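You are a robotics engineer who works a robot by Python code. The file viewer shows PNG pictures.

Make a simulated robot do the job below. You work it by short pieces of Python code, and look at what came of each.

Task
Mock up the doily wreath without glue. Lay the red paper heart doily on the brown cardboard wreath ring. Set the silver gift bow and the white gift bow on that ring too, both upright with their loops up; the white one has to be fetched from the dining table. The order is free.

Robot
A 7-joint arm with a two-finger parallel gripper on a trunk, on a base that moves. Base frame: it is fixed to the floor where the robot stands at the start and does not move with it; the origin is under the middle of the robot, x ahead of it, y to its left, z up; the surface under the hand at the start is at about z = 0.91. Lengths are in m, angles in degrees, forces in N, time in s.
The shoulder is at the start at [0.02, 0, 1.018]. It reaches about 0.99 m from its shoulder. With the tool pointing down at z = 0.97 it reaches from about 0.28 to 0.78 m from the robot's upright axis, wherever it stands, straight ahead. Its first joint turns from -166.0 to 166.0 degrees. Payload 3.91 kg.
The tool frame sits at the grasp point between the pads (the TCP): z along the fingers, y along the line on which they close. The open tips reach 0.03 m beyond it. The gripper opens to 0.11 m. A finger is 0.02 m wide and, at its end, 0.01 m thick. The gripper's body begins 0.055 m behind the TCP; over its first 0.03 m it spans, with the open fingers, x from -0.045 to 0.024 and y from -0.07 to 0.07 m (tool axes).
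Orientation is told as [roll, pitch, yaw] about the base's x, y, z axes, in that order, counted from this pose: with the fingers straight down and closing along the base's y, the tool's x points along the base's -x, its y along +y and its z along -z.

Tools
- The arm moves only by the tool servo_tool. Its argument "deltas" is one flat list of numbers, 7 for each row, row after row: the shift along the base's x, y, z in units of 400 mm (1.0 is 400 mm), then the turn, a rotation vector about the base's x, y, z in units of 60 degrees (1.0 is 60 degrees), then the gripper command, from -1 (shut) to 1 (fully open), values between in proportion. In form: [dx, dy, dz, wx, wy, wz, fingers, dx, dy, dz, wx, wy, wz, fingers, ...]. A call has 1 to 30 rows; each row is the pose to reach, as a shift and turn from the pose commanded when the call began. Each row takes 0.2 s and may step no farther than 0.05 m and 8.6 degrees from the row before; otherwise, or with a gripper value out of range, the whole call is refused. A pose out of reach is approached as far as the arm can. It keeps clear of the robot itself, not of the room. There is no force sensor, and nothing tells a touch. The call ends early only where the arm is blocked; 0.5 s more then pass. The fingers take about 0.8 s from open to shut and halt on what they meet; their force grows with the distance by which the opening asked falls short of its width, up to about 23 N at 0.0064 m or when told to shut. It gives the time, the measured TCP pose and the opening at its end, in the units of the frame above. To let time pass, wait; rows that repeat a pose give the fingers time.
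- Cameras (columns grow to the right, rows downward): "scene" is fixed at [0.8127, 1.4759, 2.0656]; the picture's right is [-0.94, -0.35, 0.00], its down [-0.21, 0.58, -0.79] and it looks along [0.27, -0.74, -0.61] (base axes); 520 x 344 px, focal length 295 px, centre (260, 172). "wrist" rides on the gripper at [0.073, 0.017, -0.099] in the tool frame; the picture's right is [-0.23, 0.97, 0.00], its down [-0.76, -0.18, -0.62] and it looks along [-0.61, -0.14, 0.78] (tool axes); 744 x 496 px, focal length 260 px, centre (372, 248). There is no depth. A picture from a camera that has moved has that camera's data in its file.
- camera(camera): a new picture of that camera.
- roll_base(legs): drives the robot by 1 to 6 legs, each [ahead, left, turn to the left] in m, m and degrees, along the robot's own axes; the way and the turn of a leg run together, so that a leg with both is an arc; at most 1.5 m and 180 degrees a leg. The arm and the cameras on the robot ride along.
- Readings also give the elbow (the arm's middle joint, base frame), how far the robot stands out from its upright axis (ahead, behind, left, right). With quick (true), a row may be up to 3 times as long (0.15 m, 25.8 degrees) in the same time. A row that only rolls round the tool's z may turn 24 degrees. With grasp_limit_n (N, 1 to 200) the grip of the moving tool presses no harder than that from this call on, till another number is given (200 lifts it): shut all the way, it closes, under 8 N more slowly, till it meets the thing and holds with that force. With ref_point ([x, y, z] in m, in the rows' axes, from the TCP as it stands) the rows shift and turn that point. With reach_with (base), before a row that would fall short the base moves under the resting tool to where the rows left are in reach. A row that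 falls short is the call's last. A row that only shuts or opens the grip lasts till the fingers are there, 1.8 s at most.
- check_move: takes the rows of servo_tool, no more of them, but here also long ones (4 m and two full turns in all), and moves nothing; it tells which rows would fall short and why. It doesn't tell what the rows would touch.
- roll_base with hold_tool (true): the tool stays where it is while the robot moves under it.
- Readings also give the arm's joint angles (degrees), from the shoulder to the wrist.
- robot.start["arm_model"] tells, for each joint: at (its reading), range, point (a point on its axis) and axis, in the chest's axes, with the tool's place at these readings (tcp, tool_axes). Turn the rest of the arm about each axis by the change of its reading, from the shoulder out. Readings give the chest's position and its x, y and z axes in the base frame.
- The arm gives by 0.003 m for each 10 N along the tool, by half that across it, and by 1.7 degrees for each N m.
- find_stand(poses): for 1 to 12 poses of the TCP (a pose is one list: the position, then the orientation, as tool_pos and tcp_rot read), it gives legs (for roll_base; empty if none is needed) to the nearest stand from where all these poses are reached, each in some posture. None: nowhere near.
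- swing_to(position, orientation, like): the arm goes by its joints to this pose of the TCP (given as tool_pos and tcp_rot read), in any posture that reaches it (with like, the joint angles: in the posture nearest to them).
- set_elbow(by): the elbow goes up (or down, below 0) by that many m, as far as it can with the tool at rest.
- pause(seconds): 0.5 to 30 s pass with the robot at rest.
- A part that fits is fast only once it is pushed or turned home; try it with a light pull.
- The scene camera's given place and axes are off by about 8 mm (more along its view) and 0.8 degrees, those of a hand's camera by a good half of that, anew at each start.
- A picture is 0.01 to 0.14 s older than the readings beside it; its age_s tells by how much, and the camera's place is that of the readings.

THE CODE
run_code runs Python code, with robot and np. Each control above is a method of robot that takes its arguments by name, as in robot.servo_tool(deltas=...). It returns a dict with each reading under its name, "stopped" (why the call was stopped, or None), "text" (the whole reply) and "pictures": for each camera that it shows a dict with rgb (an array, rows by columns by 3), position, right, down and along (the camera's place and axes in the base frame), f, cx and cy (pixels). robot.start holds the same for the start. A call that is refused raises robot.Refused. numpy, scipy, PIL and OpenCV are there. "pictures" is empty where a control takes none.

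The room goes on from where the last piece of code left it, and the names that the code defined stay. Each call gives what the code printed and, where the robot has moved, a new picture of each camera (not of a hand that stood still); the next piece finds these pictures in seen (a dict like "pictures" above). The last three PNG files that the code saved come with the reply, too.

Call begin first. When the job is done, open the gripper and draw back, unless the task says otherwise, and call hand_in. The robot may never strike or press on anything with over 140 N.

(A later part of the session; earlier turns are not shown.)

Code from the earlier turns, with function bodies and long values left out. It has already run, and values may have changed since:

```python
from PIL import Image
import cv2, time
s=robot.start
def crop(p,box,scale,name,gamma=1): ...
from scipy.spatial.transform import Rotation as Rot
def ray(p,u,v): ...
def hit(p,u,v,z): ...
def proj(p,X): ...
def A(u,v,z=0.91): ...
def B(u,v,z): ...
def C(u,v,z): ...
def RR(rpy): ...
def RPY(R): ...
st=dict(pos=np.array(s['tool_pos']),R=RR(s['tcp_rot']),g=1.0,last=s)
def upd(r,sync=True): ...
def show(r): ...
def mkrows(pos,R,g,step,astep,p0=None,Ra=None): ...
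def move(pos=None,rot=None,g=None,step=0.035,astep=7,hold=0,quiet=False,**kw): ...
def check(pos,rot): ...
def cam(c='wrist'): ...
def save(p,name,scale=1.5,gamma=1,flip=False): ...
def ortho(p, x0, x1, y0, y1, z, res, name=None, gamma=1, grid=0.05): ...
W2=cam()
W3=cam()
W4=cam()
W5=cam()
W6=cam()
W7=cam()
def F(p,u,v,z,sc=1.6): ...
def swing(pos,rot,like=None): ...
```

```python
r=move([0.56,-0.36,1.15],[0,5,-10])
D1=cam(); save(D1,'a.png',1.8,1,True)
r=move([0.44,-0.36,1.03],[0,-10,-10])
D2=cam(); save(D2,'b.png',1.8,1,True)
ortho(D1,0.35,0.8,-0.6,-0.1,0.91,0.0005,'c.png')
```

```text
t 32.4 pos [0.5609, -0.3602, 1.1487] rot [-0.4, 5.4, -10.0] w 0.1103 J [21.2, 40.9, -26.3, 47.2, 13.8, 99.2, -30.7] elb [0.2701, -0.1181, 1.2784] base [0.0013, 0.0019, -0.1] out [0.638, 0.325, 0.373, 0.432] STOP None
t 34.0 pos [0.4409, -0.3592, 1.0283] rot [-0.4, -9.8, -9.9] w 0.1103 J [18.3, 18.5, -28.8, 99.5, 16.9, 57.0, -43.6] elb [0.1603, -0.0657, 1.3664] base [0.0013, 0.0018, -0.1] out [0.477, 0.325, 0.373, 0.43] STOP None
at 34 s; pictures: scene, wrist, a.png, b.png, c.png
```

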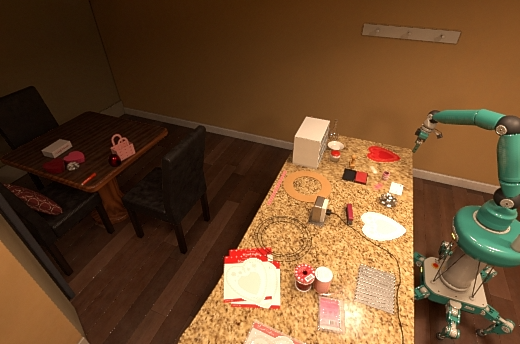

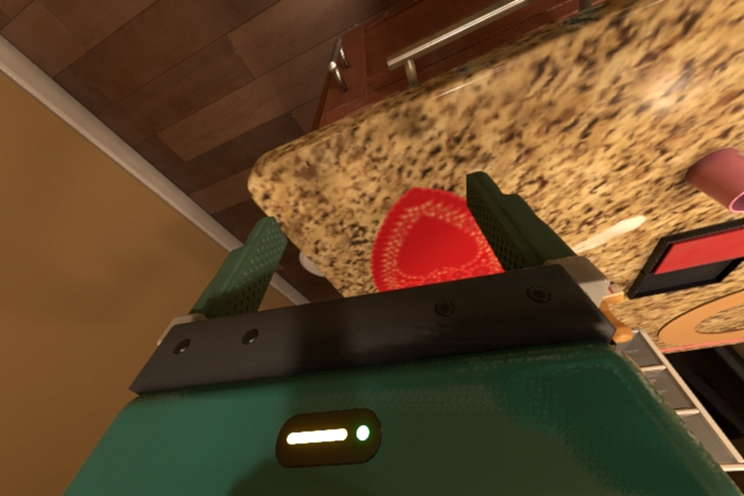

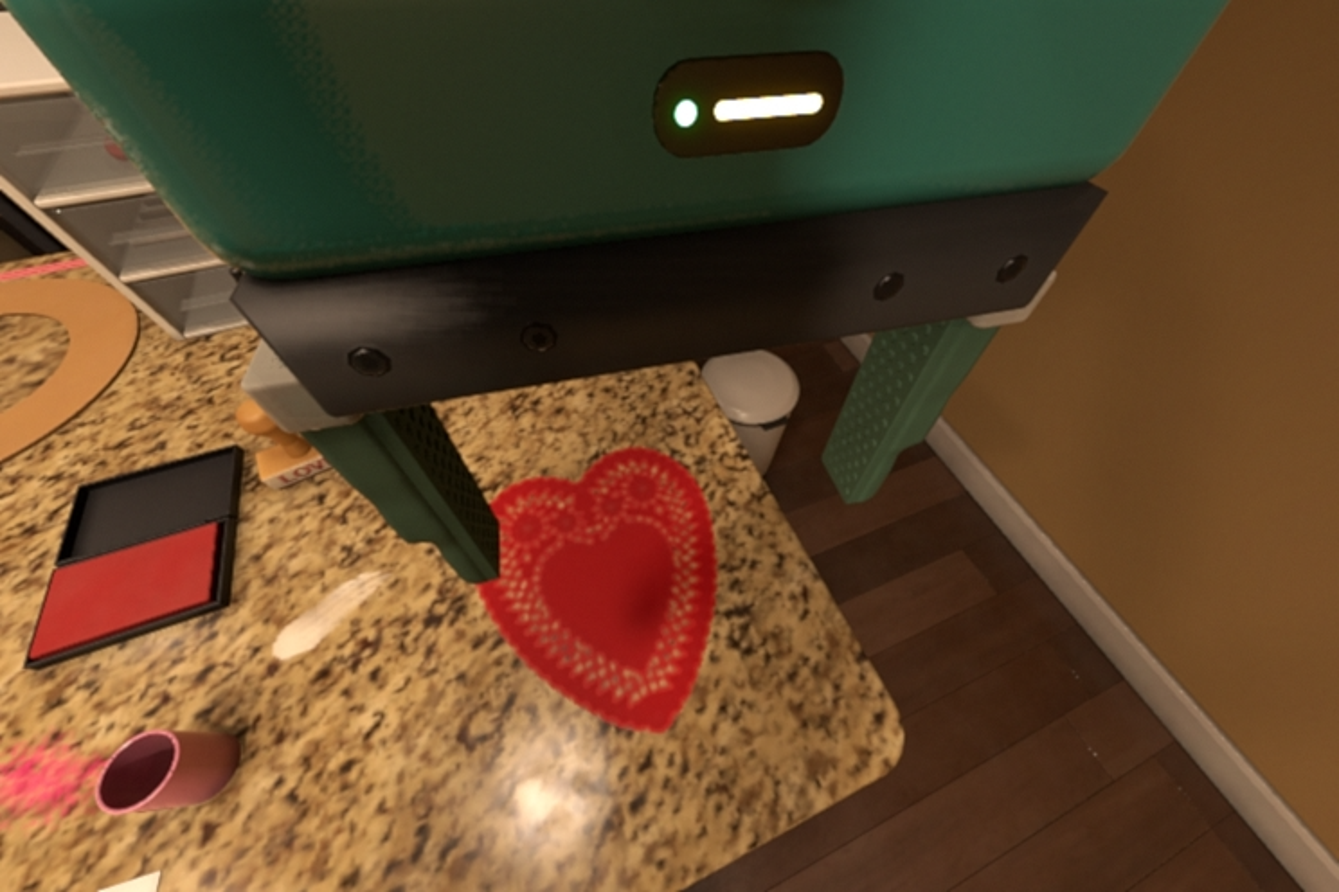

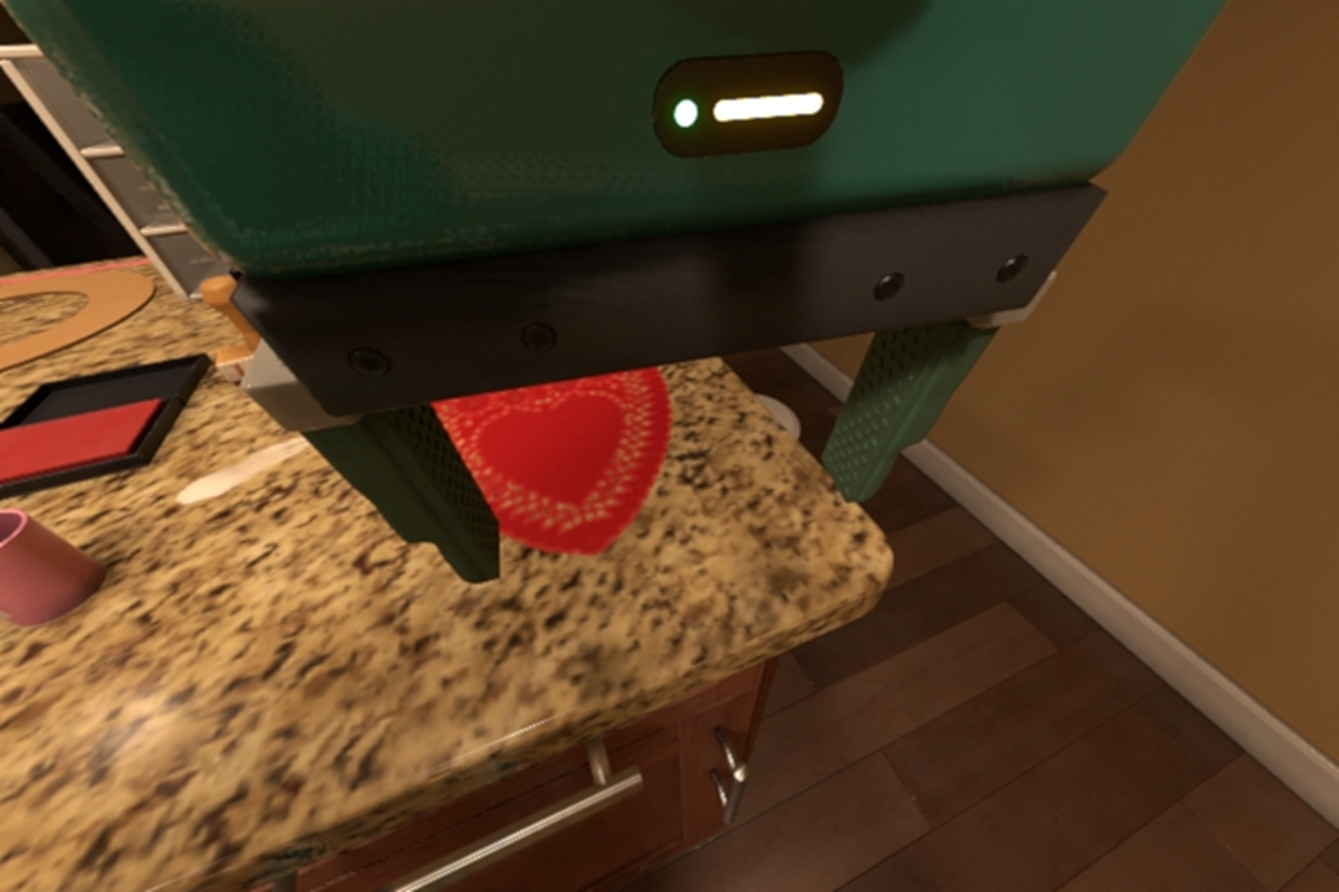

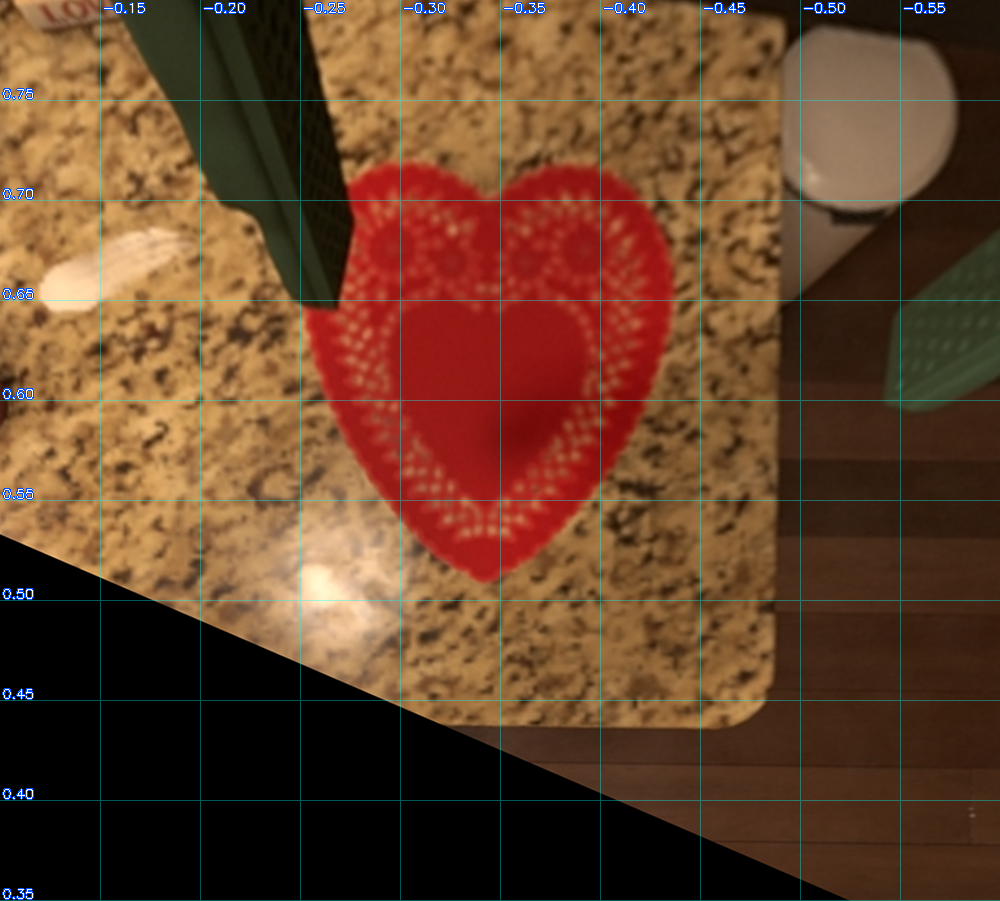

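```python
views=[]
def grab():
    r=robot.camera(camera='wrist'); p=r['pictures']['wrist']
    p['tp']=np.array(r.get('tool_pos',st['last']['tool_pos'])); p['tR']=RR(r.get('tcp_rot',st['last']['tcp_rot']))
    return p
for pos,rot in [([0.55,-0.33,1.05],[0,0,0]),([0.56,-0.30,1.10],[0,0,45]),([0.55,-0.28,1.10],[0,0,-60]),([0.58,-0.25,1.20],[0,0,-30]),([0.62,-0.25,1.12],[0,-20,0]),([0.55,-0.22,1.08],[15,5,0]),([0.55,-0.33,1.08],[-15,5,10])]:
    move(pos,rot,quiet=True); robot.pause(seconds=0.5)
    views.append(grab())
print(views[-1].keys(), views[-1]['tp'])
ims=[ortho(v,0.40,0.8,-0.52,-0.05,0.91,0.001,grid=0) for v in views]
Image.fromarray(np.vstack([np.hstack(ims[:3]),np.hstack(ims[3:6])])).save('a.png')
```

```text
dict_keys(['position', 'right', 'down', 'along', 'f', 'cx', 'cy', 'age_s', 'rgb', 'tp', 'tR']) [ 0.5511 -0.3292  1.079 ]
at 50 s; pictures: scene, wrist, a.png
```

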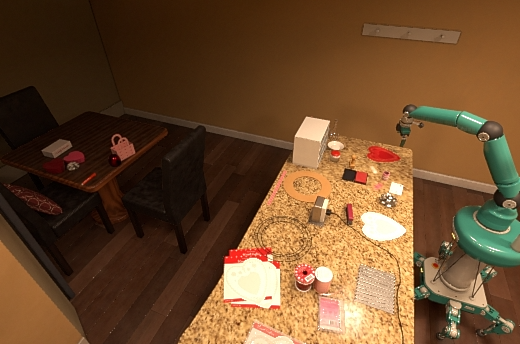

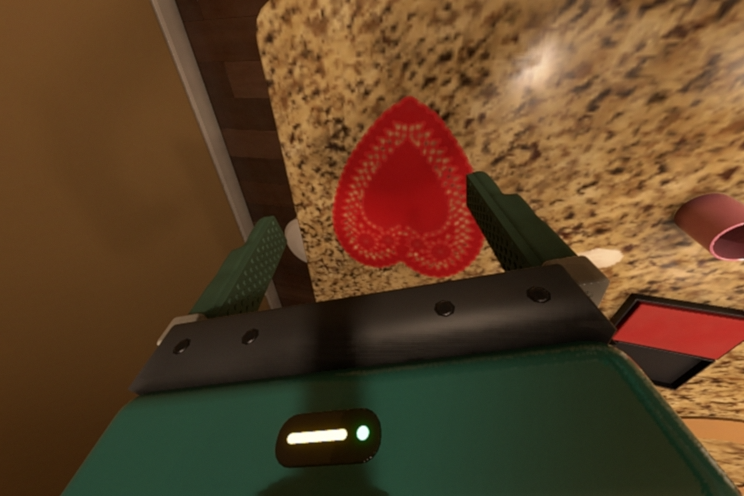

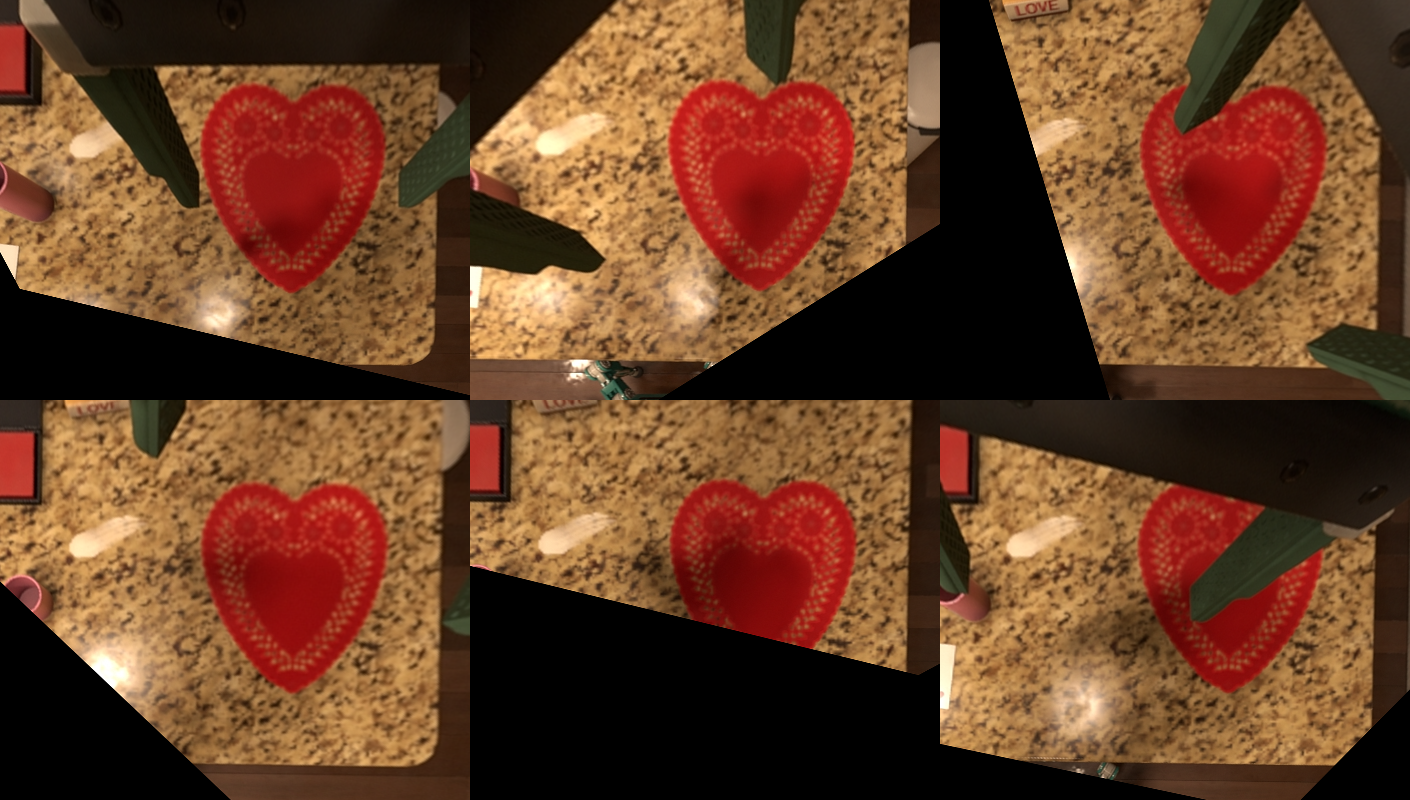

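```python
from scipy.optimize import least_squares
allv=views+[D1,D2]
sift=cv2.SIFT_create(contrastThreshold=0.02)
def feats(v,box,z=0.91,res=0.0007):
    x0,x1,y0,y1=box
    im=ortho(v,x0,x1,y0,y1,z,res,grid=0); g=cv2.cvtColor(im,cv2.COLOR_RGB2GRAY)
    k,d=sift.detectAndCompute(g,None)
    xy=np.array([[x1-q.pt[1]*res,y1-q.pt[0]*res,z] for q in k])
    return xy,proj(v,xy),d
fs=[feats(v,(0.45,0.85,-0.48,0.0)) for v in allv]
M=[]
bf=cv2.BFMatcher()
for i in range(len(allv)):
    for j in range(i+1,len(allv)):
        ms=[m for m,n in bf.knnMatch(fs[i][2],fs[j][2],k=2) if m.distance<0.7*n.distance]
        ms=[m for m in ms if np.linalg.norm(fs[i][0][m.queryIdx]-fs[j][0][m.trainIdx])<0.012]
        if len(ms)>8: M.append((i,j,np.array([fs[i][1][m.queryIdx] for m in ms]),np.array([fs[j][1][m.trainIdx] for m in ms])))
print([(i,j,len(a)) for i,j,a,b in M])
def corr(p,c):
    Rc=np.stack([p['right'],p['down'],p['along']],1)
    Rn=Rc@Rot.from_rotvec(c[3:6]).as_matrix()
    q=dict(p); q['position']=p['position']+Rc@c[:3]; q['right'],q['down'],q['along']=Rn[:,0],Rn[:,1],Rn[:,2]
    return q
def hits(p,uv,z):
    d=p['along'][None]+np.outer((uv[:,0]-p['cx'])/p['f'],p['right'])+np.outer((uv[:,1]-p['cy'])/p['f'],p['down'])
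    return p['position']+d*((z-p['position'][2])/d[:,2])[:,None]
def res(x):
    cs=[corr(v,x[:6]) for v in allv]
    return np.concatenate([(hits(cs[i],a,x[6])-hits(cs[j],b,x[6]))[:,:2].ravel() for i,j,a,b in M])*1000
x0=np.array([0,0,0,0,0,0,0.91])
o=least_squares(lambda x:np.concatenate([res(x),x[:3]/0.004*3,x[3:6]/0.008*3]),x0,loss='soft_l1',x_scale=0.01)
print(o.x,np.degrees(o.x[3:6]),np.median(abs(res(x0))),np.median(abs(res(o.x))))
CAL=o.x[:6]; ZC=o.x[6]
```

```text
[(0, 1, 782), (0, 2, 640), (0, 3, 833), (0, 4, 509), (0, 5, 862), (0, 6, 1136), (0, 7, 1127), (0, 8, 733), (1, 2, 925), (1, 3, 1019), (1, 4, 906), (1, 5, 781), (1, 6, 786), (1, 7, 1001), (1, 8, 552), (2, 3, 1142), (2, 4, 801), (2, 5, 758), (2, 6, 763), (2, 7, 820), (2, 8, 503), (3, 4, 1083), (3, 5, 943), (3, 6, 979), (3, 7, 1289), (3, 8, 704), (4, 5, 493), (4, 6, 514), (4, 7, 872), (4, 8, 238), (5, 6, 877), (5, 7, 987), (5, 8, 766), (6, 7, 1122), (6, 8, 803), (7, 8, 783)]
[ 0.0021  0.0036 -0.0054  0.0085 -0.0007  0.0004  0.9116] [ 0.4857 -0.0421  0.0219] 1.5280770583685488 0.43641387190623826
at 50 s; pictures: none, as the robot has not moved
```

```python
def G():
    return corr(grab(),CAL)
move([0.53,0.10,1.06],[0,0,0]); B1=G()
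move([0.46,0.12,1.00],[0,-25,0]); B2=G()
move([0.70,0.10,1.15],[0,-25,0],quiet=True)
move([0.82,0.10,1.12],[0,-28,0]); G1=G()
crop(B1,(250,80,520,290),4,'a.png'); crop(B2,(250,80,520,290),4,'b.png')
ortho(G1,0.75,1.3,-0.2,0.45,0.914,0.0006,'c.png')
```

```text
t 53.2 pos [0.531, 0.0999, 1.0576] rot [-0.5, 0.3, 0.1] w 0.1103 J [-24.1, 15.3, -15.2, 96.8, 3.8, 68.9, 7.9] elb [0.1517, 0.044, 1.3747] base [0.0013, 0.0017, -0.1] out [0.579, 0.325, 0.373, 0.372] STOP None
t 54.4 pos [0.462, 0.1194, 0.9996] rot [-0.4, -25.0, 0.0] w 0.1103 J [-31.7, -0.9, -12.8, 128.5, -17.1, 29.8, 32.2] elb [0.0535, 0.0087, 1.3994] base [0.0014, 0.0018, -0.1] out [0.483, 0.325, 0.373, 0.372] STOP None
t 58.5 pos [0.8224, 0.1021, 1.1195] rot [-0.7, -27.7, 0.1] w 0.1103 J [-13.0, 50.7, -14.0, 35.3, 7.7, 67.3, 5.6] elb [0.3326, 0.0604, 1.2263] base [0.0013, 0.0018, -0.1] out [0.844, 0.325, 0.373, 0.372] STOP None
at 59 s; pictures: scene, wrist, a.png, b.png, c.png
```

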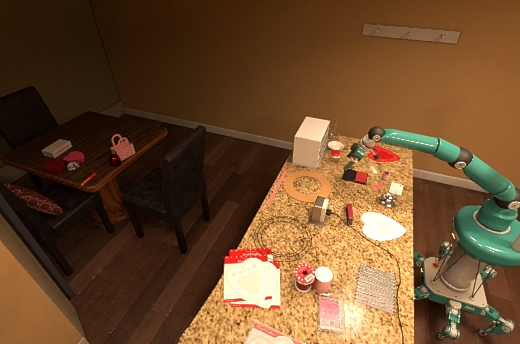

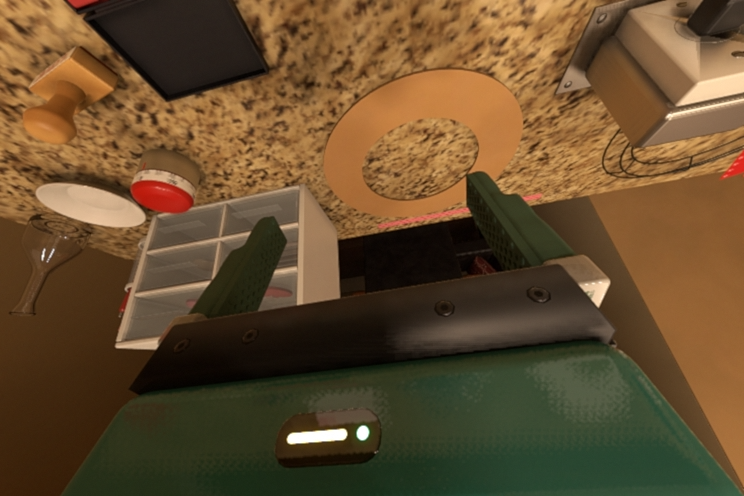

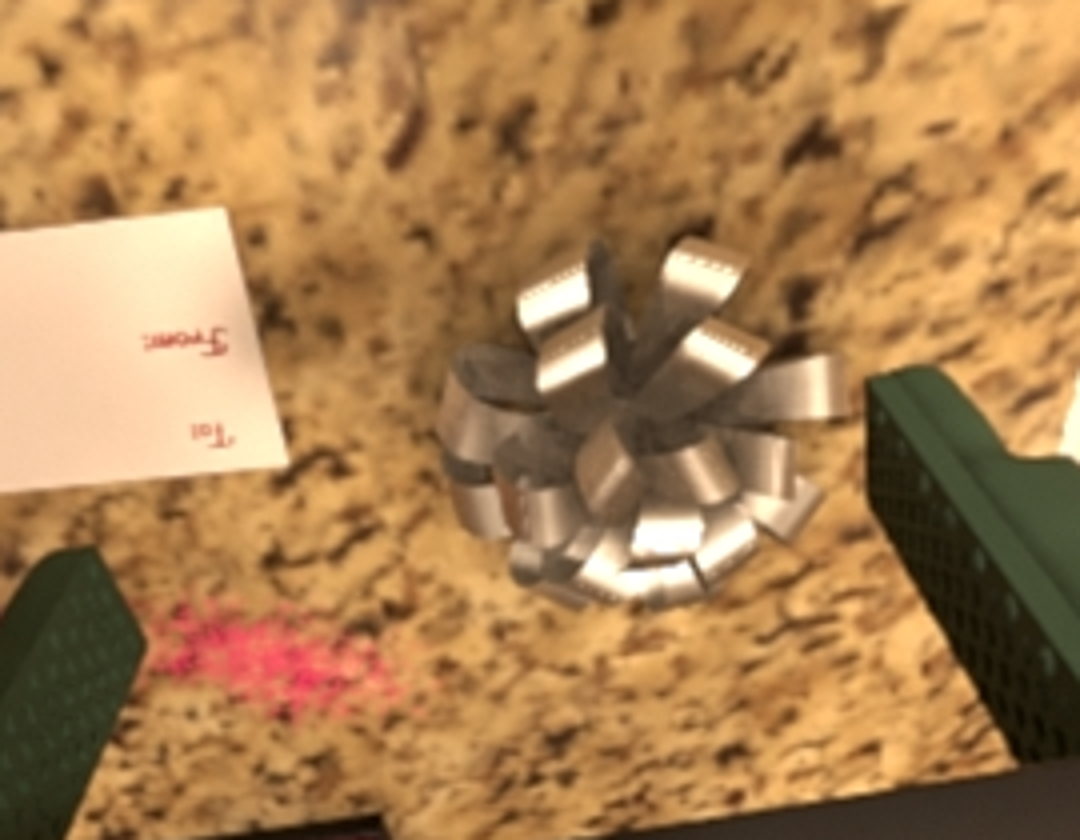

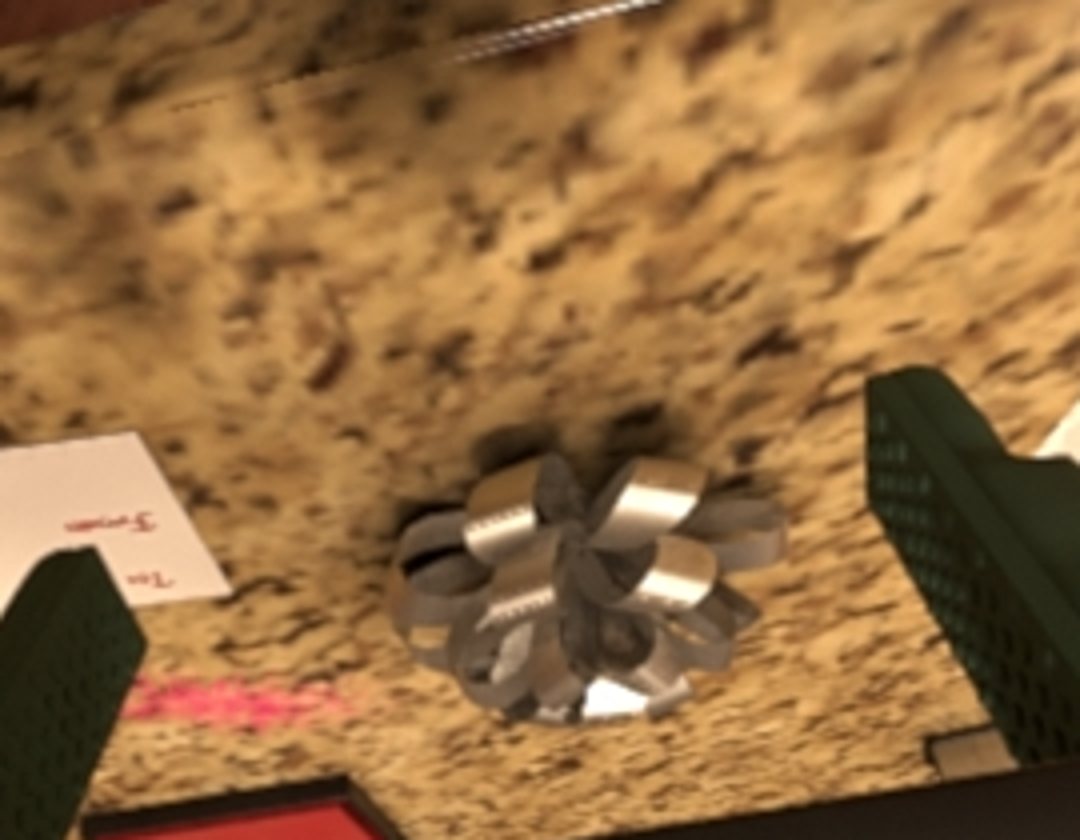

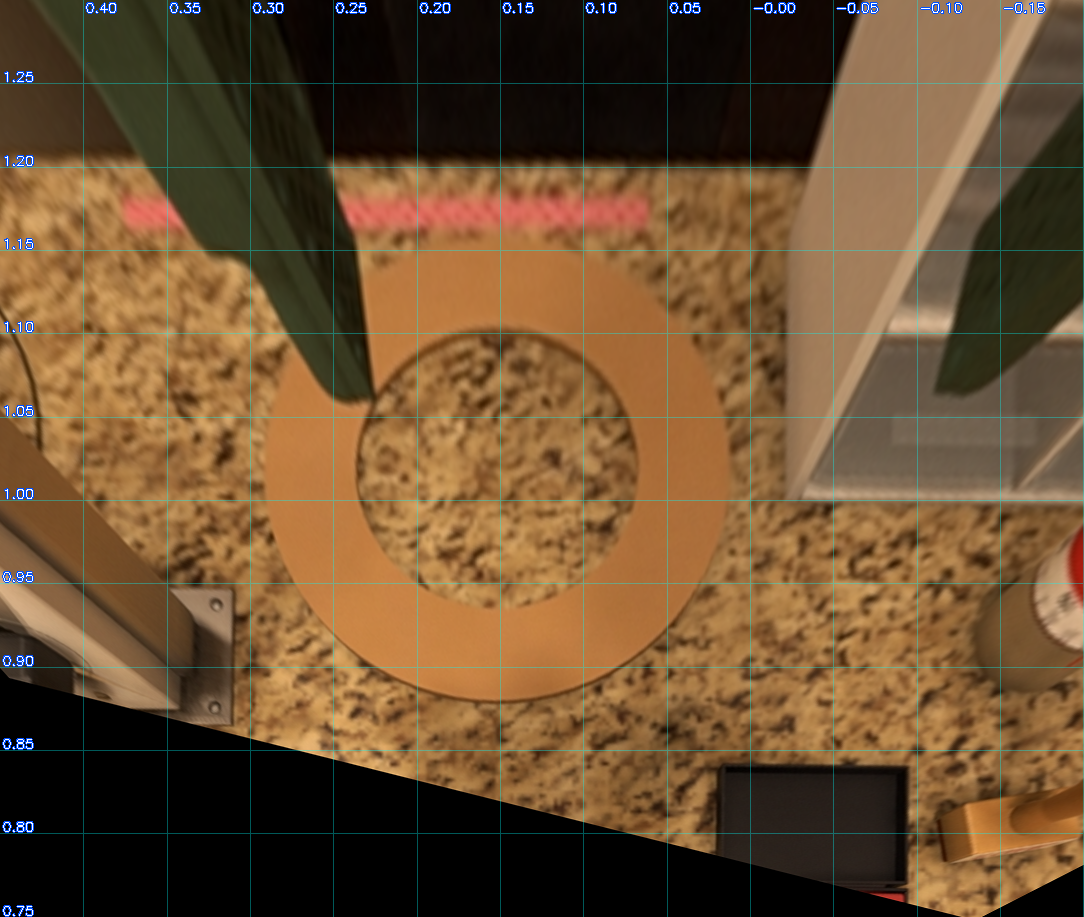

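```python
def gw(w): return float(np.clip(w/0.055-1,-1,1))
move([0.65,0.0,1.15],[0,-10,0],quiet=True)
move([0.625,-0.343,1.05],[0,0,0],g=gw(0.035))
Dv=G(); ortho(Dv,0.40,0.8,-0.52,-0.15,0.912,0.0005,'a.png')
move([0.625,-0.343,0.96],step=0.02)
for z in np.arange(0.950,0.9395,-0.0015):
    r=move([0.625,-0.343,z],hold=2,quiet=True)
    print(round(z,4),r['tool_pos'],r['tcp_rot'],round(r['tool_pos'][2]-z,4))
    if r['tool_pos'][2]-z>0.0015: break
```

```text
t 63.6 pos [0.6253, -0.3434, 1.0486] rot [-0.4, 0.0, 0.1] w 0.0349 J [20.9, 45.2, -17.9, 52.6, 12.3, 83.6, -35.3] elb [0.2943, -0.1164, 1.2599] base [0.0013, 0.0018, -0.1] out [0.68, 0.325, 0.373, 0.398] STOP None
t 65.0 pos [0.6253, -0.342, 0.9595] rot [-0.4, 0.0, 0.1] w 0.0349 J [20.4, 47.4, -16.9, 61.6, 12.6, 72.5, -36.0] elb [0.3024, -0.116, 1.2451] base [0.0013, 0.0018, -0.1] out [0.681, 0.325, 0.373, 0.398] STOP None
0.95 [0.6258, -0.3419, 0.9486] [-0.4, 0.0, 0.1] -0.0014
0.9485 [0.6251, -0.343, 0.9482] [-0.4, 0.0, 0.1] -0.0003
0.947 [0.6252, -0.3416, 0.9454] [-0.4, 0.0, 0.1] -0.0016
0.9455 [0.6251, -0.3427, 0.944] [-0.4, 0.0, 0.1] -0.0015
0.944 [0.6262, -0.342, 0.9425] [-0.4, 0.0, 0.1] -0.0015
0.9425 [0.6256, -0.3435, 0.941] [-0.4, 0.0, 0.1] -0.0015
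0.941 [0.6267, -0.3425, 0.9417] [-0.3, 0.0, 0.2] 0.0007
at 70 s; pictures: scene, wrist, a.png
```

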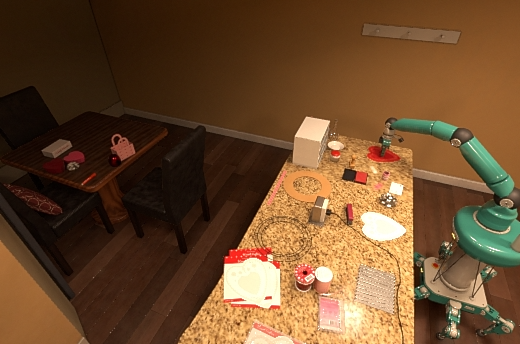

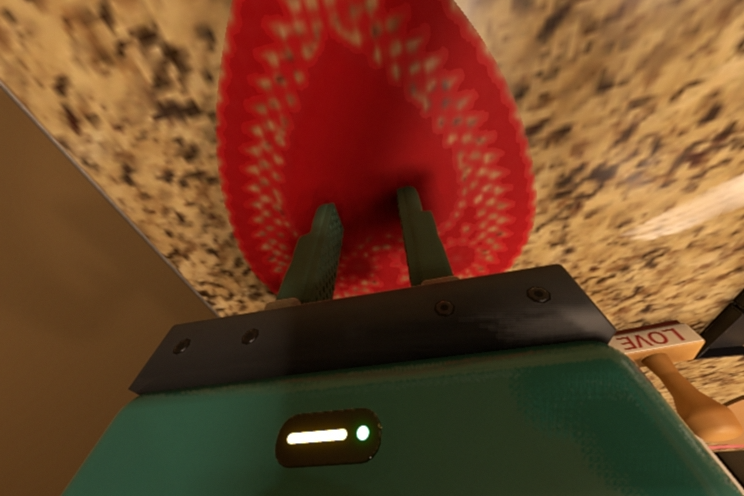

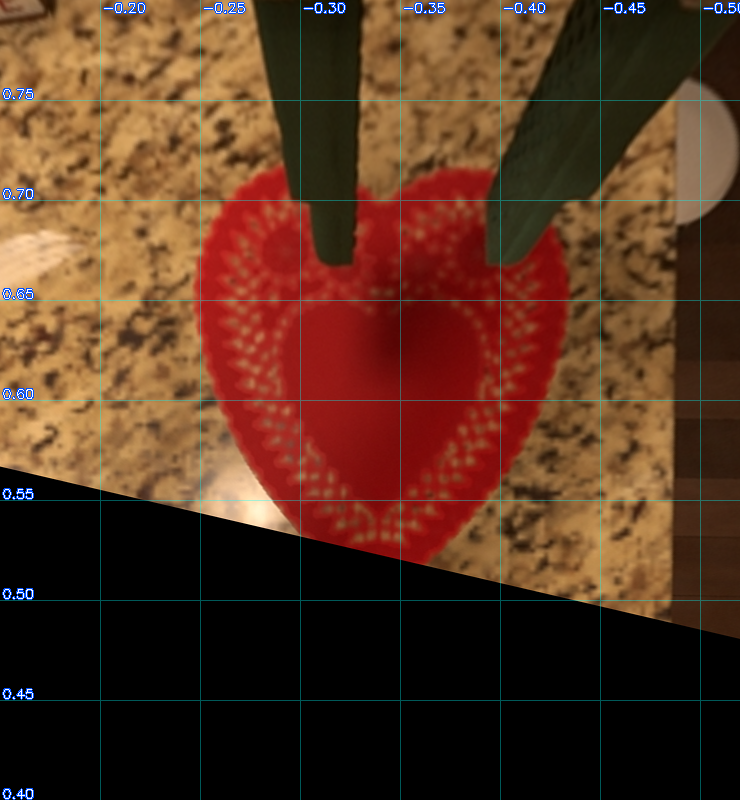

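```python
r=move([0.625,-0.343,0.940],hold=2)
a=G()
r=move([0.605,-0.343,0.940],step=0.004,hold=1)
b=G()
ia=ortho(a,0.40,0.8,-0.52,-0.15,0.912,0.0006); ib=ortho(b,0.40,0.8,-0.52,-0.15,0.912,0.0006)
ortho(a,0.40,0.8,-0.52,-0.15,0.912,0.0006,'a.png');ortho(b,0.40,0.8,-0.52,-0.15,0.912,0.0006,'b.png')
```

```text
t 70.5 pos [0.6268, -0.3426, 0.9416] rot [-0.3, 0.0, 0.2] w 0.0349 J [20.5, 48.2, -16.6, 62.8, 12.8, 70.5, -36.2] elb [0.3031, -0.1187, 1.2433] base [0.0013, 0.0018, -0.1] out [0.682, 0.325, 0.373, 0.398] STOP None
t 72.0 pos [0.6067, -0.3429, 0.9414] rot [-0.2, -0.1, 0.1] w 0.0349 J [20.6, 45.2, -16.7, 68.2, 12.6, 68.1, -37.3] elb [0.2911, -0.1158, 1.2559] base [0.0013, 0.0018, -0.1] out [0.663, 0.325, 0.373, 0.398] STOP None
at 72 s; pictures: scene, wrist, a.png, b.png
```

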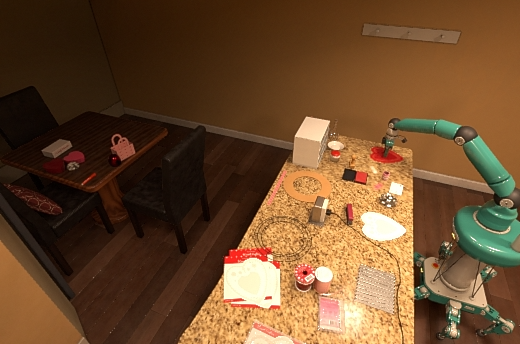

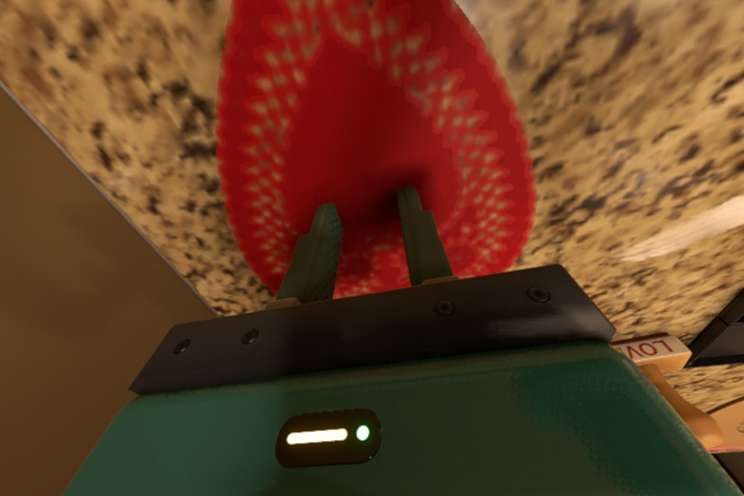

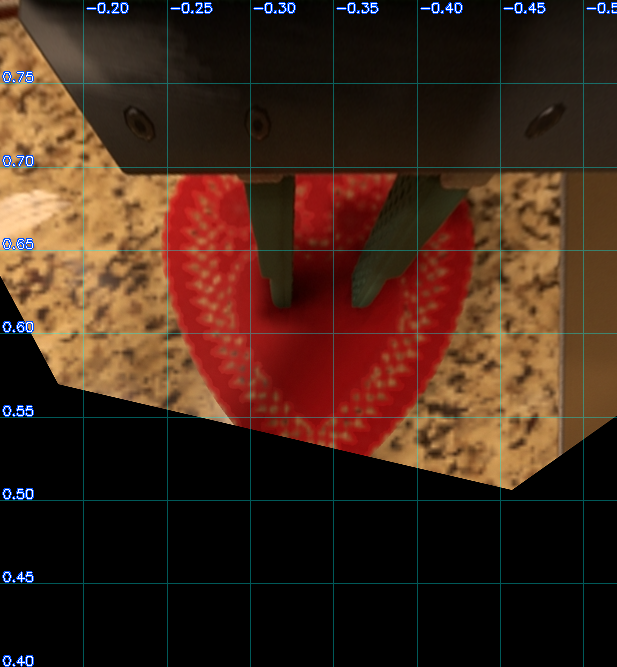

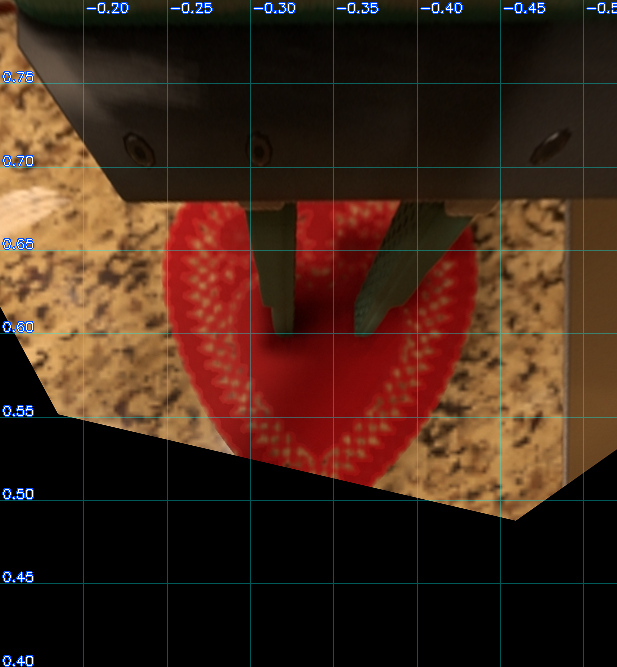

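```python
r=move([0.55,-0.343,0.940],step=0.006,hold=1)
r=move([0.502,-0.343,0.940],step=0.006,hold=1)
r=move([0.502,-0.343,0.96],step=0.005)
r=move([0.42,-0.343,1.06],[0,0,0],g=1)
a=G(); ortho(a,0.30,0.7,-0.52,-0.15,0.912,0.0005,'a.png')
```

```text
t 74.4 pos [0.5511, -0.3421, 0.9414] rot [-0.3, -0.1, 0.1] w 0.0349 J [19.8, 38.1, -19.2, 81.1, 13.0, 62.7, -41.3] elb [0.2646, -0.1022, 1.2926] base [0.0013, 0.0018, -0.1] out [0.61, 0.325, 0.373, 0.401] STOP None
t 76.6 pos [0.5029, -0.3426, 0.9413] rot [-0.2, -0.1, 0.1] w 0.0349 J [20.6, 32.5, -19.8, 90.5, 12.1, 58.9, -44.0] elb [0.2383, -0.0939, 1.3158] base [0.0013, 0.0018, -0.1] out [0.564, 0.325, 0.373, 0.402] STOP None
t 77.9 pos [0.5035, -0.3433, 0.9587] rot [-0.5, 0.2, 0.2] w 0.0349 J [20.4, 31.2, -20.1, 89.7, 11.4, 61.0, -43.5] elb [0.2276, -0.092, 1.3215] base [0.0013, 0.0018, -0.1] out [0.563, 0.325, 0.373, 0.401] STOP None
t 79.2 pos [0.4217, -0.3414, 1.0591] rot [-0.5, -0.2, 0.1] w 0.1102 J [21.2, 16.3, -22.9, 96.2, 6.5, 68.3, -45.7] elb [0.1463, -0.0673, 1.3731] base [0.0014, 0.0018, -0.1] out [0.478, 0.325, 0.373, 0.411] STOP None
at 79 s; pictures: scene, wrist, a.png
```

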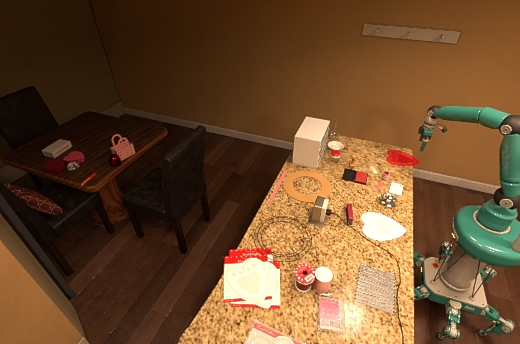

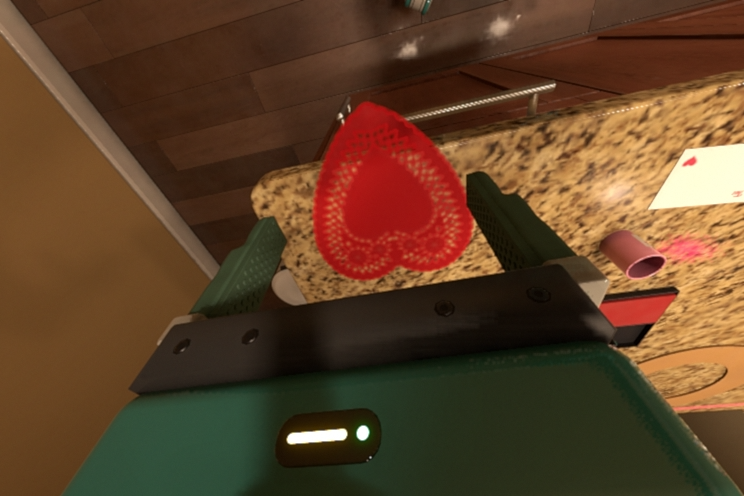

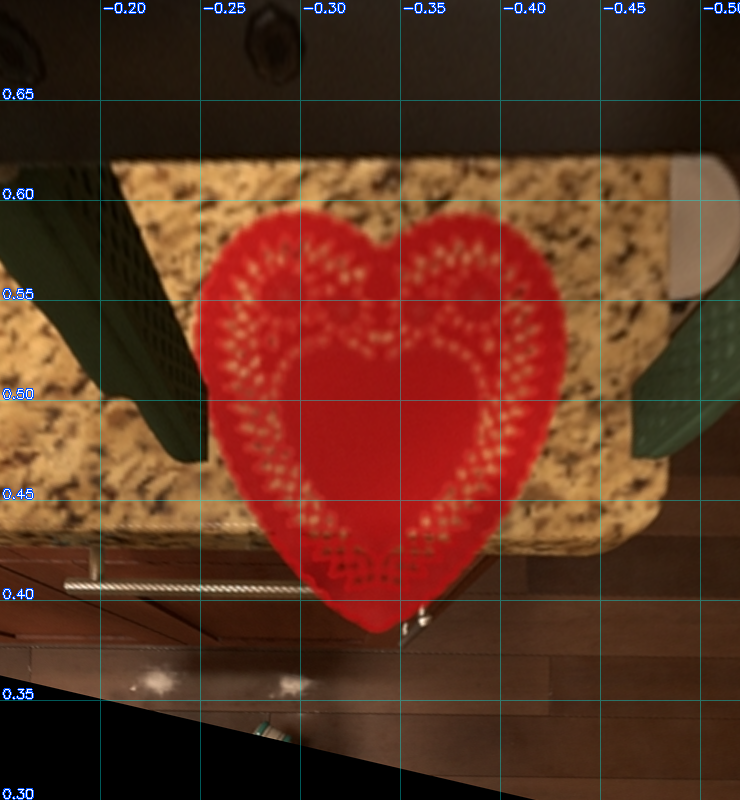

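```python
def base(): return np.array(st['last']['robot x, y, heading'])
def roll(legs,**kw):
    r=robot.roll_base(legs=[[float(x) for x in l] for l in legs],**kw); upd(r); show(r); return r
def goto(x,y,h=None,**kw):
    b=base(); c,s_=np.cos(np.radians(b[2])),np.sin(np.radians(b[2]))
    d=np.array([x,y])-b[:2]
    legs=[]
    if np.linalg.norm(d)>0.003: legs.append([c*d[0]+s_*d[1],-s_*d[0]+c*d[1],0])
    if h is not None:
        dh=(h-b[2]+180)%360-180
        if abs(dh)>0.3: legs.append([0,0,dh])
    return roll(legs,**kw)
def side(p,yaw=0,up=1):
    # fingers ahead, pitched p deg down, closing line in the vertical plane
    z=np.array([np.cos(np.radians(p)),0,-np.sin(np.radians(p))]); y=up*np.array([np.sin(np.radians(p)),0,np.cos(np.radians(p))])
    return Rot.from_euler('z',yaw,degrees=True).as_matrix()@np.stack([np.cross(y,z),y,z],1)
move([0.45,-0.25,1.12],[0,0,0],quiet=True)
goto(-0.32,-0.15)
print(RPY(side(0)),RPY(side(0,up=-1)))
check([0.28,-0.34,1.0],side(0)); check([0.28,-0.34,1.0],side(0,up=-1))
```

```text
t 85.7 pos [0.1327, -0.402, 1.1194] rot [-0.5, 0.4, -0.1] w 0.1102 J [12.6, 9.8, -19.3, 95.2, 2.7, 75.6, -32.4] elb [-0.2045, -0.1889, 1.3855] base [-0.3189, -0.1537, -0.1] out [0.507, 0.318, 0.373, 0.371] STOP None
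[ 90.   0. -90.] [-90.   0.  90.]
every row is in reach
every row is in reach
at 86 s; pictures: scene, wrist
```

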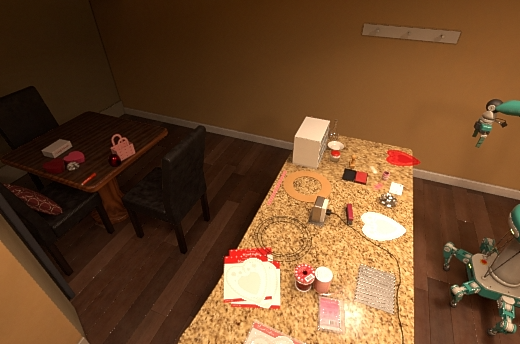

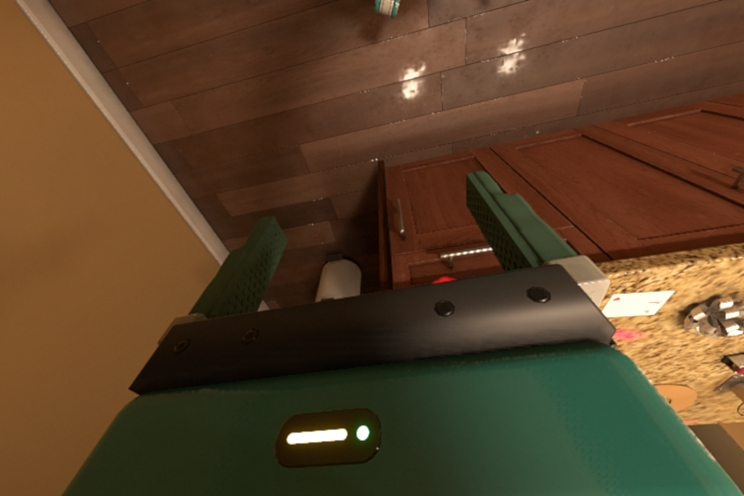

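```python
AM=s['arm_model']
def fk(q):
    T=np.eye(4)
    for i in range(7):
        a=np.array(AM['axis'][i]);a/=np.linalg.norm(a);p=np.array(AM['point'][i])
        Rj=Rot.from_rotvec(a*np.radians(q[i]-AM['at'][i])).as_matrix()
        Tj=np.eye(4);Tj[:3,:3]=Rj;Tj[:3,3]=p-Rj@p
        T=T@Tj
    return T[:3,:3]@np.array(AM['tcp'])+T[:3,3], T[:3,:3]@np.array(AM['tool_axes']).T
def ik(pos,R,b,q0,wt=0.02):
    Rb=Rot.from_euler('z',b[2],degrees=True).as_matrix()
    p=Rb.T@(np.array(pos)-[b[0],b[1],1.0175]);Rr=Rb.T@R
    q0=np.array(q0,float)
    def f(q):
        a,Ra=fk(q)
        return np.concatenate([(a-p)*1000,Rot.from_matrix(Ra@Rr.T).as_rotvec(degrees=True)*3,(q-q0)*wt,[q[2]*wt]])
    lo,hi=np.array(AM['range']).T
    o=least_squares(f,np.clip(q0,lo+.1,hi-.1),bounds=(lo,hi))
    return o.x,np.linalg.norm(o.fun[:6])
print(fk(st['last']['joint angles'])[0]+[base()[0],base()[1],1.0175])
for up in(1,-1):
  for q0 in([20,20,0,100,0,-40,90*up],[20,20,0,100,0,-40,-90*up]):
    q,e=ik([0.393,-0.34,0.912],side(0,up=up),base(),q0); print(up,'grasp',q.round(0),round(e,2))
    if e>1: continue
    for by in(-0.15,0.42):
        qq=q
        for pos,p,b in [([0.393,-0.34,1.1],0,base()),([0.5,-0.15,1.1],0,[-0.2,-0.15,0]),([0.6,0.15,1.1],0,[-0.1,by,0]),([0.8,0.15,1.1],10,[0.0,by,0]),([0.8,0.15,0.98],20,[0.0,by,0]),([0.8,0.15,0.96],35,[0.0,by,0]),([0.8,0.15,0.94],55,[0.0,by,0]),([0.72,0.15,0.94],55,[0.0,by,0])]:
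            qq,e=ik(pos,side(p,up=up),b,qq); print('   ',by,pos,p,qq.round(0),round(e,2))
```

```text
[ 0.1323 -0.4018  1.1189]
1 grasp [ 22.  47.   2. 106. -24. -64.  99.] 0.01
    -0.15 [0.393, -0.34, 1.1] 0 [ 22.  26.   2. 107. -29. -46. 110.] 0.01
    -0.15 [0.5, -0.15, 1.1] 0 [  3.  20.   4. 116.   0. -46.  88.] 0.01
    -0.15 [0.6, 0.15, 1.1] 0 [-25.  31.   9.  99.  44. -52.  54.] 0.02
    -0.15 [0.8, 0.15, 1.1] 10 [-24.  41.   5.  76.  61. -33.  35.] 0.02
    -0.15 [0.8, 0.15, 0.98] 20 [-25.  48.   4.  77.  65. -30.  35.] 0.0
    -0.15 [0.8, 0.15, 0.96] 35 [-17.  50.  15.  70.  99. -29.  -4.] 0.03
    -0.15 [0.8, 0.15, 0.94] 55 [-13.  58.  26.  53. 130. -46. -42.] 0.02
    -0.15 [0.72, 0.15, 0.94] 55 [-17.  44.  16.  77. 134. -36. -32.] 0.01
    0.42 [0.393, -0.34, 1.1] 0 [ 22.  26.   2. 107. -29. -46. 110.] 0.01
    0.42 [0.5, -0.15, 1.1] 0 [  3.  20.   4. 116.   0. -46.  88.] 0.01
    0.42 [0.6, 0.15, 1.1] 0 [ 27.  29.  -3. 102. -41. -50. 121.] 0.02
    0.42 [0.8, 0.15, 1.1] 10 [ 24.  38.  -1.  80. -57. -30. 139.] 0.02
    0.42 [0.8, 0.15, 0.98] 20 [ 24.  46.  -1.  80. -60. -27. 139.] 0.0
    0.42 [0.8, 0.15, 0.96] 35 [ 18.  47. -10.  76. -90. -24. 172.] 8.35
    0.42 [0.8, 0.15, 0.94] 55 [ 11.  48. -20.  78. -90. -25. 172.] 58.83
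    0.42 [0.72, 0.15, 0.94] 55 [  4.  42. -31.  91. -90. -32. 172.] 41.25
1 grasp [ -36.  112.  -92.  106.   18.  -69. -172.] 0.04
    -0.15 [0.393, -0.34, 1.1] 0 [ -34.   87.  -99.  107.   -8.  -73. -172.] 0.01
    -0.15 [0.5, -0.15, 1.1] 0 [ -60.   86.  -99.  116.  -12.  -57. -172.] 0.01
    -0.15 [0.6, 0.15, 1.1] 0 [ -84.   81.  -94.   99.  -17.  -16. -172.] 0.01
    -0.15 [0.8, 0.15, 1.1] 10 [ -65.   63.  -72.   76.  -40.   -4. -172.] 0.0
    -0.15 [0.8, 0.15, 0.98] 20 [ -61.   65.  -61.   77.  -43.   -3. -172.] 0.02
    -0.15 [0.8, 0.15, 0.96] 35 [ -20.   49.   11.   73.  -90.   26. -172.] 10.85
    -0.15 [0.8, 0.15, 0.94] 55 [ -12.   50.   22.   75.  -90.   28. -172.] 60.6
    -0.15 [0.72, 0.15, 0.94] 55 [  -5.   45.   34.   88.  -90.   36. -172.] 42.25
    0.42 [0.393, -0.34, 1.1] 0 [ -34.   87.  -99.  107.   -8.  -73. -172.] 0.01
    0.42 [0.5, -0.15, 1.1] 0 [ -60.   86.  -99.  116.  -12.  -57. -172.] 0.01
    0.42 [0.6, 0.15, 1.1] 0 [ -23.   87.  -99.  102.   -6.  -80. -172.] 0.01
    0.42 [0.8, 0.15, 1.1] 10 [ -17.   76.  -90.   80.  -26.  -64. -172.] 0.01
    0.42 [0.8, 0.15, 0.98] 20 [ -17.   84.  -87.   80.  -28.  -65. -172.] 0.02
    0.42 [0.8, 0.15, 0.96] 35 [ -10.   66.  -66.   74.  -64.  -53. -171.] 0.01
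    0.42 [0.8, 0.15, 0.94] 55 [  -2.   64.  -54.   58. -103.  -55. -145.] 0.02
    0.42 [0.72, 0.15, 0.94] 55 [   1.   46.  -37.   80. -115.  -42. -155.] 0.01
-1 grasp [ 22.  47.   2. 106. -24. -64. -81.] 0.01
    -0.15 [0.393, -0.34, 1.1] 0 [ 22.  26.   2. 107. -29. -46. -70.] 0.01
    -0.15 [0.5, -0.15, 1.1] 0 [  3.  20.   4. 116.   0. -46. -92.] 0.01
    -0.15 [0.6, 0.15, 1.1] 0 [ -25.   31.    9.   99.   44.  -52. -126.] 0.02
    -0.15 [0.8, 0.15, 1.1] 10 [ -24.   41.    5.   76.   61.  -33. -145.] 0.02
    -0.15 [0.8, 0.15, 0.98] 20 [ -25.   48.    4.   77.   65.  -30. -145.] 0.0
    -0.15 [0.8, 0.15, 0.96] 35 [ -19.   49.   11.   73.   90.  -27. -172.] 10.9
    -0.15 [0.8, 0.15, 0.94] 55 [ -12.   50.   22.   75.   90.  -28. -172.] 60.64
    -0.15 [0.72, 0.15, 0.94] 55 [  -5.   45.   33.   88.   90.  -36. -172.] 42.29
    0.42 [0.393, -0.34, 1.1] 0 [ 22.  26.   2. 107. -29. -46. -70.] 0.01
    0.42 [0.5, -0.15, 1.1] 0 [  3.  20.   4. 116.   0. -46. -92.] 0.01
    0.42 [0.6, 0.15, 1.1] 0 [ 27.  29.  -3. 102. -41. -50. -59.] 0.02
    0.42 [0.8, 0.15, 1.1] 10 [ 24.  38.  -1.  80. -57. -30. -41.] 0.02
    0.42 [0.8, 0.15, 0.98] 20 [ 24.  46.  -1.  80. -60. -27. -41.] 0.0
    0.42 [0.8, 0.15, 0.96] 35 [ 15.  48. -14.  74. -97. -26.   2.] 0.04
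    0.42 [0.8, 0.15, 0.94] 55 [   9.   56.  -27.   58. -130.  -44.   42.] 0.02
    0.42 [0.72, 0.15, 0.94] 55 [  14.   42.  -17.   80. -134.  -34.   33.] 0.01
-1 grasp [ -9.  54. -36. 106. -13. -72. -56.] 0.02
    -0.15 [0.393, -0.34, 1.1] 0 [ -1.  28. -26. 107. -29. -51. -58.] 0.01
    -0.15 [0.5, -0.15, 1.1] 0 [-13.  21. -15. 116.  -1. -46. -84.] 0.01
    -0.15 [0.6, 0.15, 1.1] 0 [ -35.   31.   -3.   99.   45.  -48. -122.] 0.02
    -0.15 [0.8, 0.15, 1.1] 10 [ -29.   40.   -2.   76.   63.  -30. -142.] 0.02
    -0.15 [0.8, 0.15, 0.98] 20 [ -28.   48.   -1.   77.   66.  -28. -143.] 0.0
    -0.15 [0.8, 0.15, 0.96] 35 [ -19.   49.   11.   73.   90.  -27. -172.] 10.9
    -0.15 [0.8, 0.15, 0.94] 55 [ -12.   50.   22.   75.   90.  -28. -172.] 60.64
    -0.15 [0.72, 0.15, 0.94] 55 [  -5.   45.   33.   88.   90.  -36. -172.] 42.29
    0.42 [0.393, -0.34, 1.1] 0 [ -1.  28. -26. 107. -29. -51. -58.] 0.01
    0.42 [0.5, -0.15, 1.1] 0 [-13.  21. -15. 116.  -1. -46. -84.] 0.01
    0.42 [0.6, 0.15, 1.1] 0 [ 18.  30. -15. 102. -40. -52. -55.] 0.02
    0.42 [0.8, 0.15, 1.1] 10 [ 19.  39.  -9.  80. -56. -33. -38.] 0.01
    0.42 [0.8, 0.15, 0.98] 20 [ 21.  46.  -6.  80. -59. -29. -39.] 0.0
    0.42 [0.8, 0.15, 0.96] 35 [ 14.  48. -16.  74. -96. -27.   2.] 0.04
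    0.42 [0.8, 0.15, 0.94] 55 [   9.   56.  -28.   58. -129.  -44.   42.] 0.02
    0.42 [0.72, 0.15, 0.94] 55 [  13.   42.  -17.   80. -133.  -34.   33.] 0.01
at 86 s; pictures: none, as the robot has not moved
```

```python
q,e=ik([0.24,-0.34,1.10],side(0),base(),[22,26,2,107,-29,-46,110]); print(q,e)
r=swing([0.24,-0.34,1.10],side(0),q)
r=move([0.31,-0.34,0.95],side(0),g=gw(0.05))
a=G(); save(a,'a.png',1.6)
```

```text
[ 27.8685   9.2084  -1.2304 131.7996 -35.6599 -56.7667 111.6854] 0.0031545969922028246
t 89.4 pos [0.2406, -0.3404, 1.1004] rot [90.1, 0.1, -90.0] w 0.1102 J [28.1, 9.2, -1.1, 131.8, -35.7, -57.0, 111.8] elb [-0.21, -0.201, 1.3859] base [-0.3191, -0.1538, -0.1] out [0.589, 0.318, 0.373, 0.371] STOP None
t 90.9 pos [0.3093, -0.3394, 0.9503] rot [90.1, 0.1, -89.9] w 0.0503 J [25.6, 35.6, 1.0, 121.7, -26.8, -69.3, 99.6] elb [-0.0732, -0.262, 1.3034] base [-0.3191, -0.1537, -0.1] out [0.658, 0.318, 0.373, 0.371] STOP None
at 91 s; pictures: scene, wrist, a.png
```

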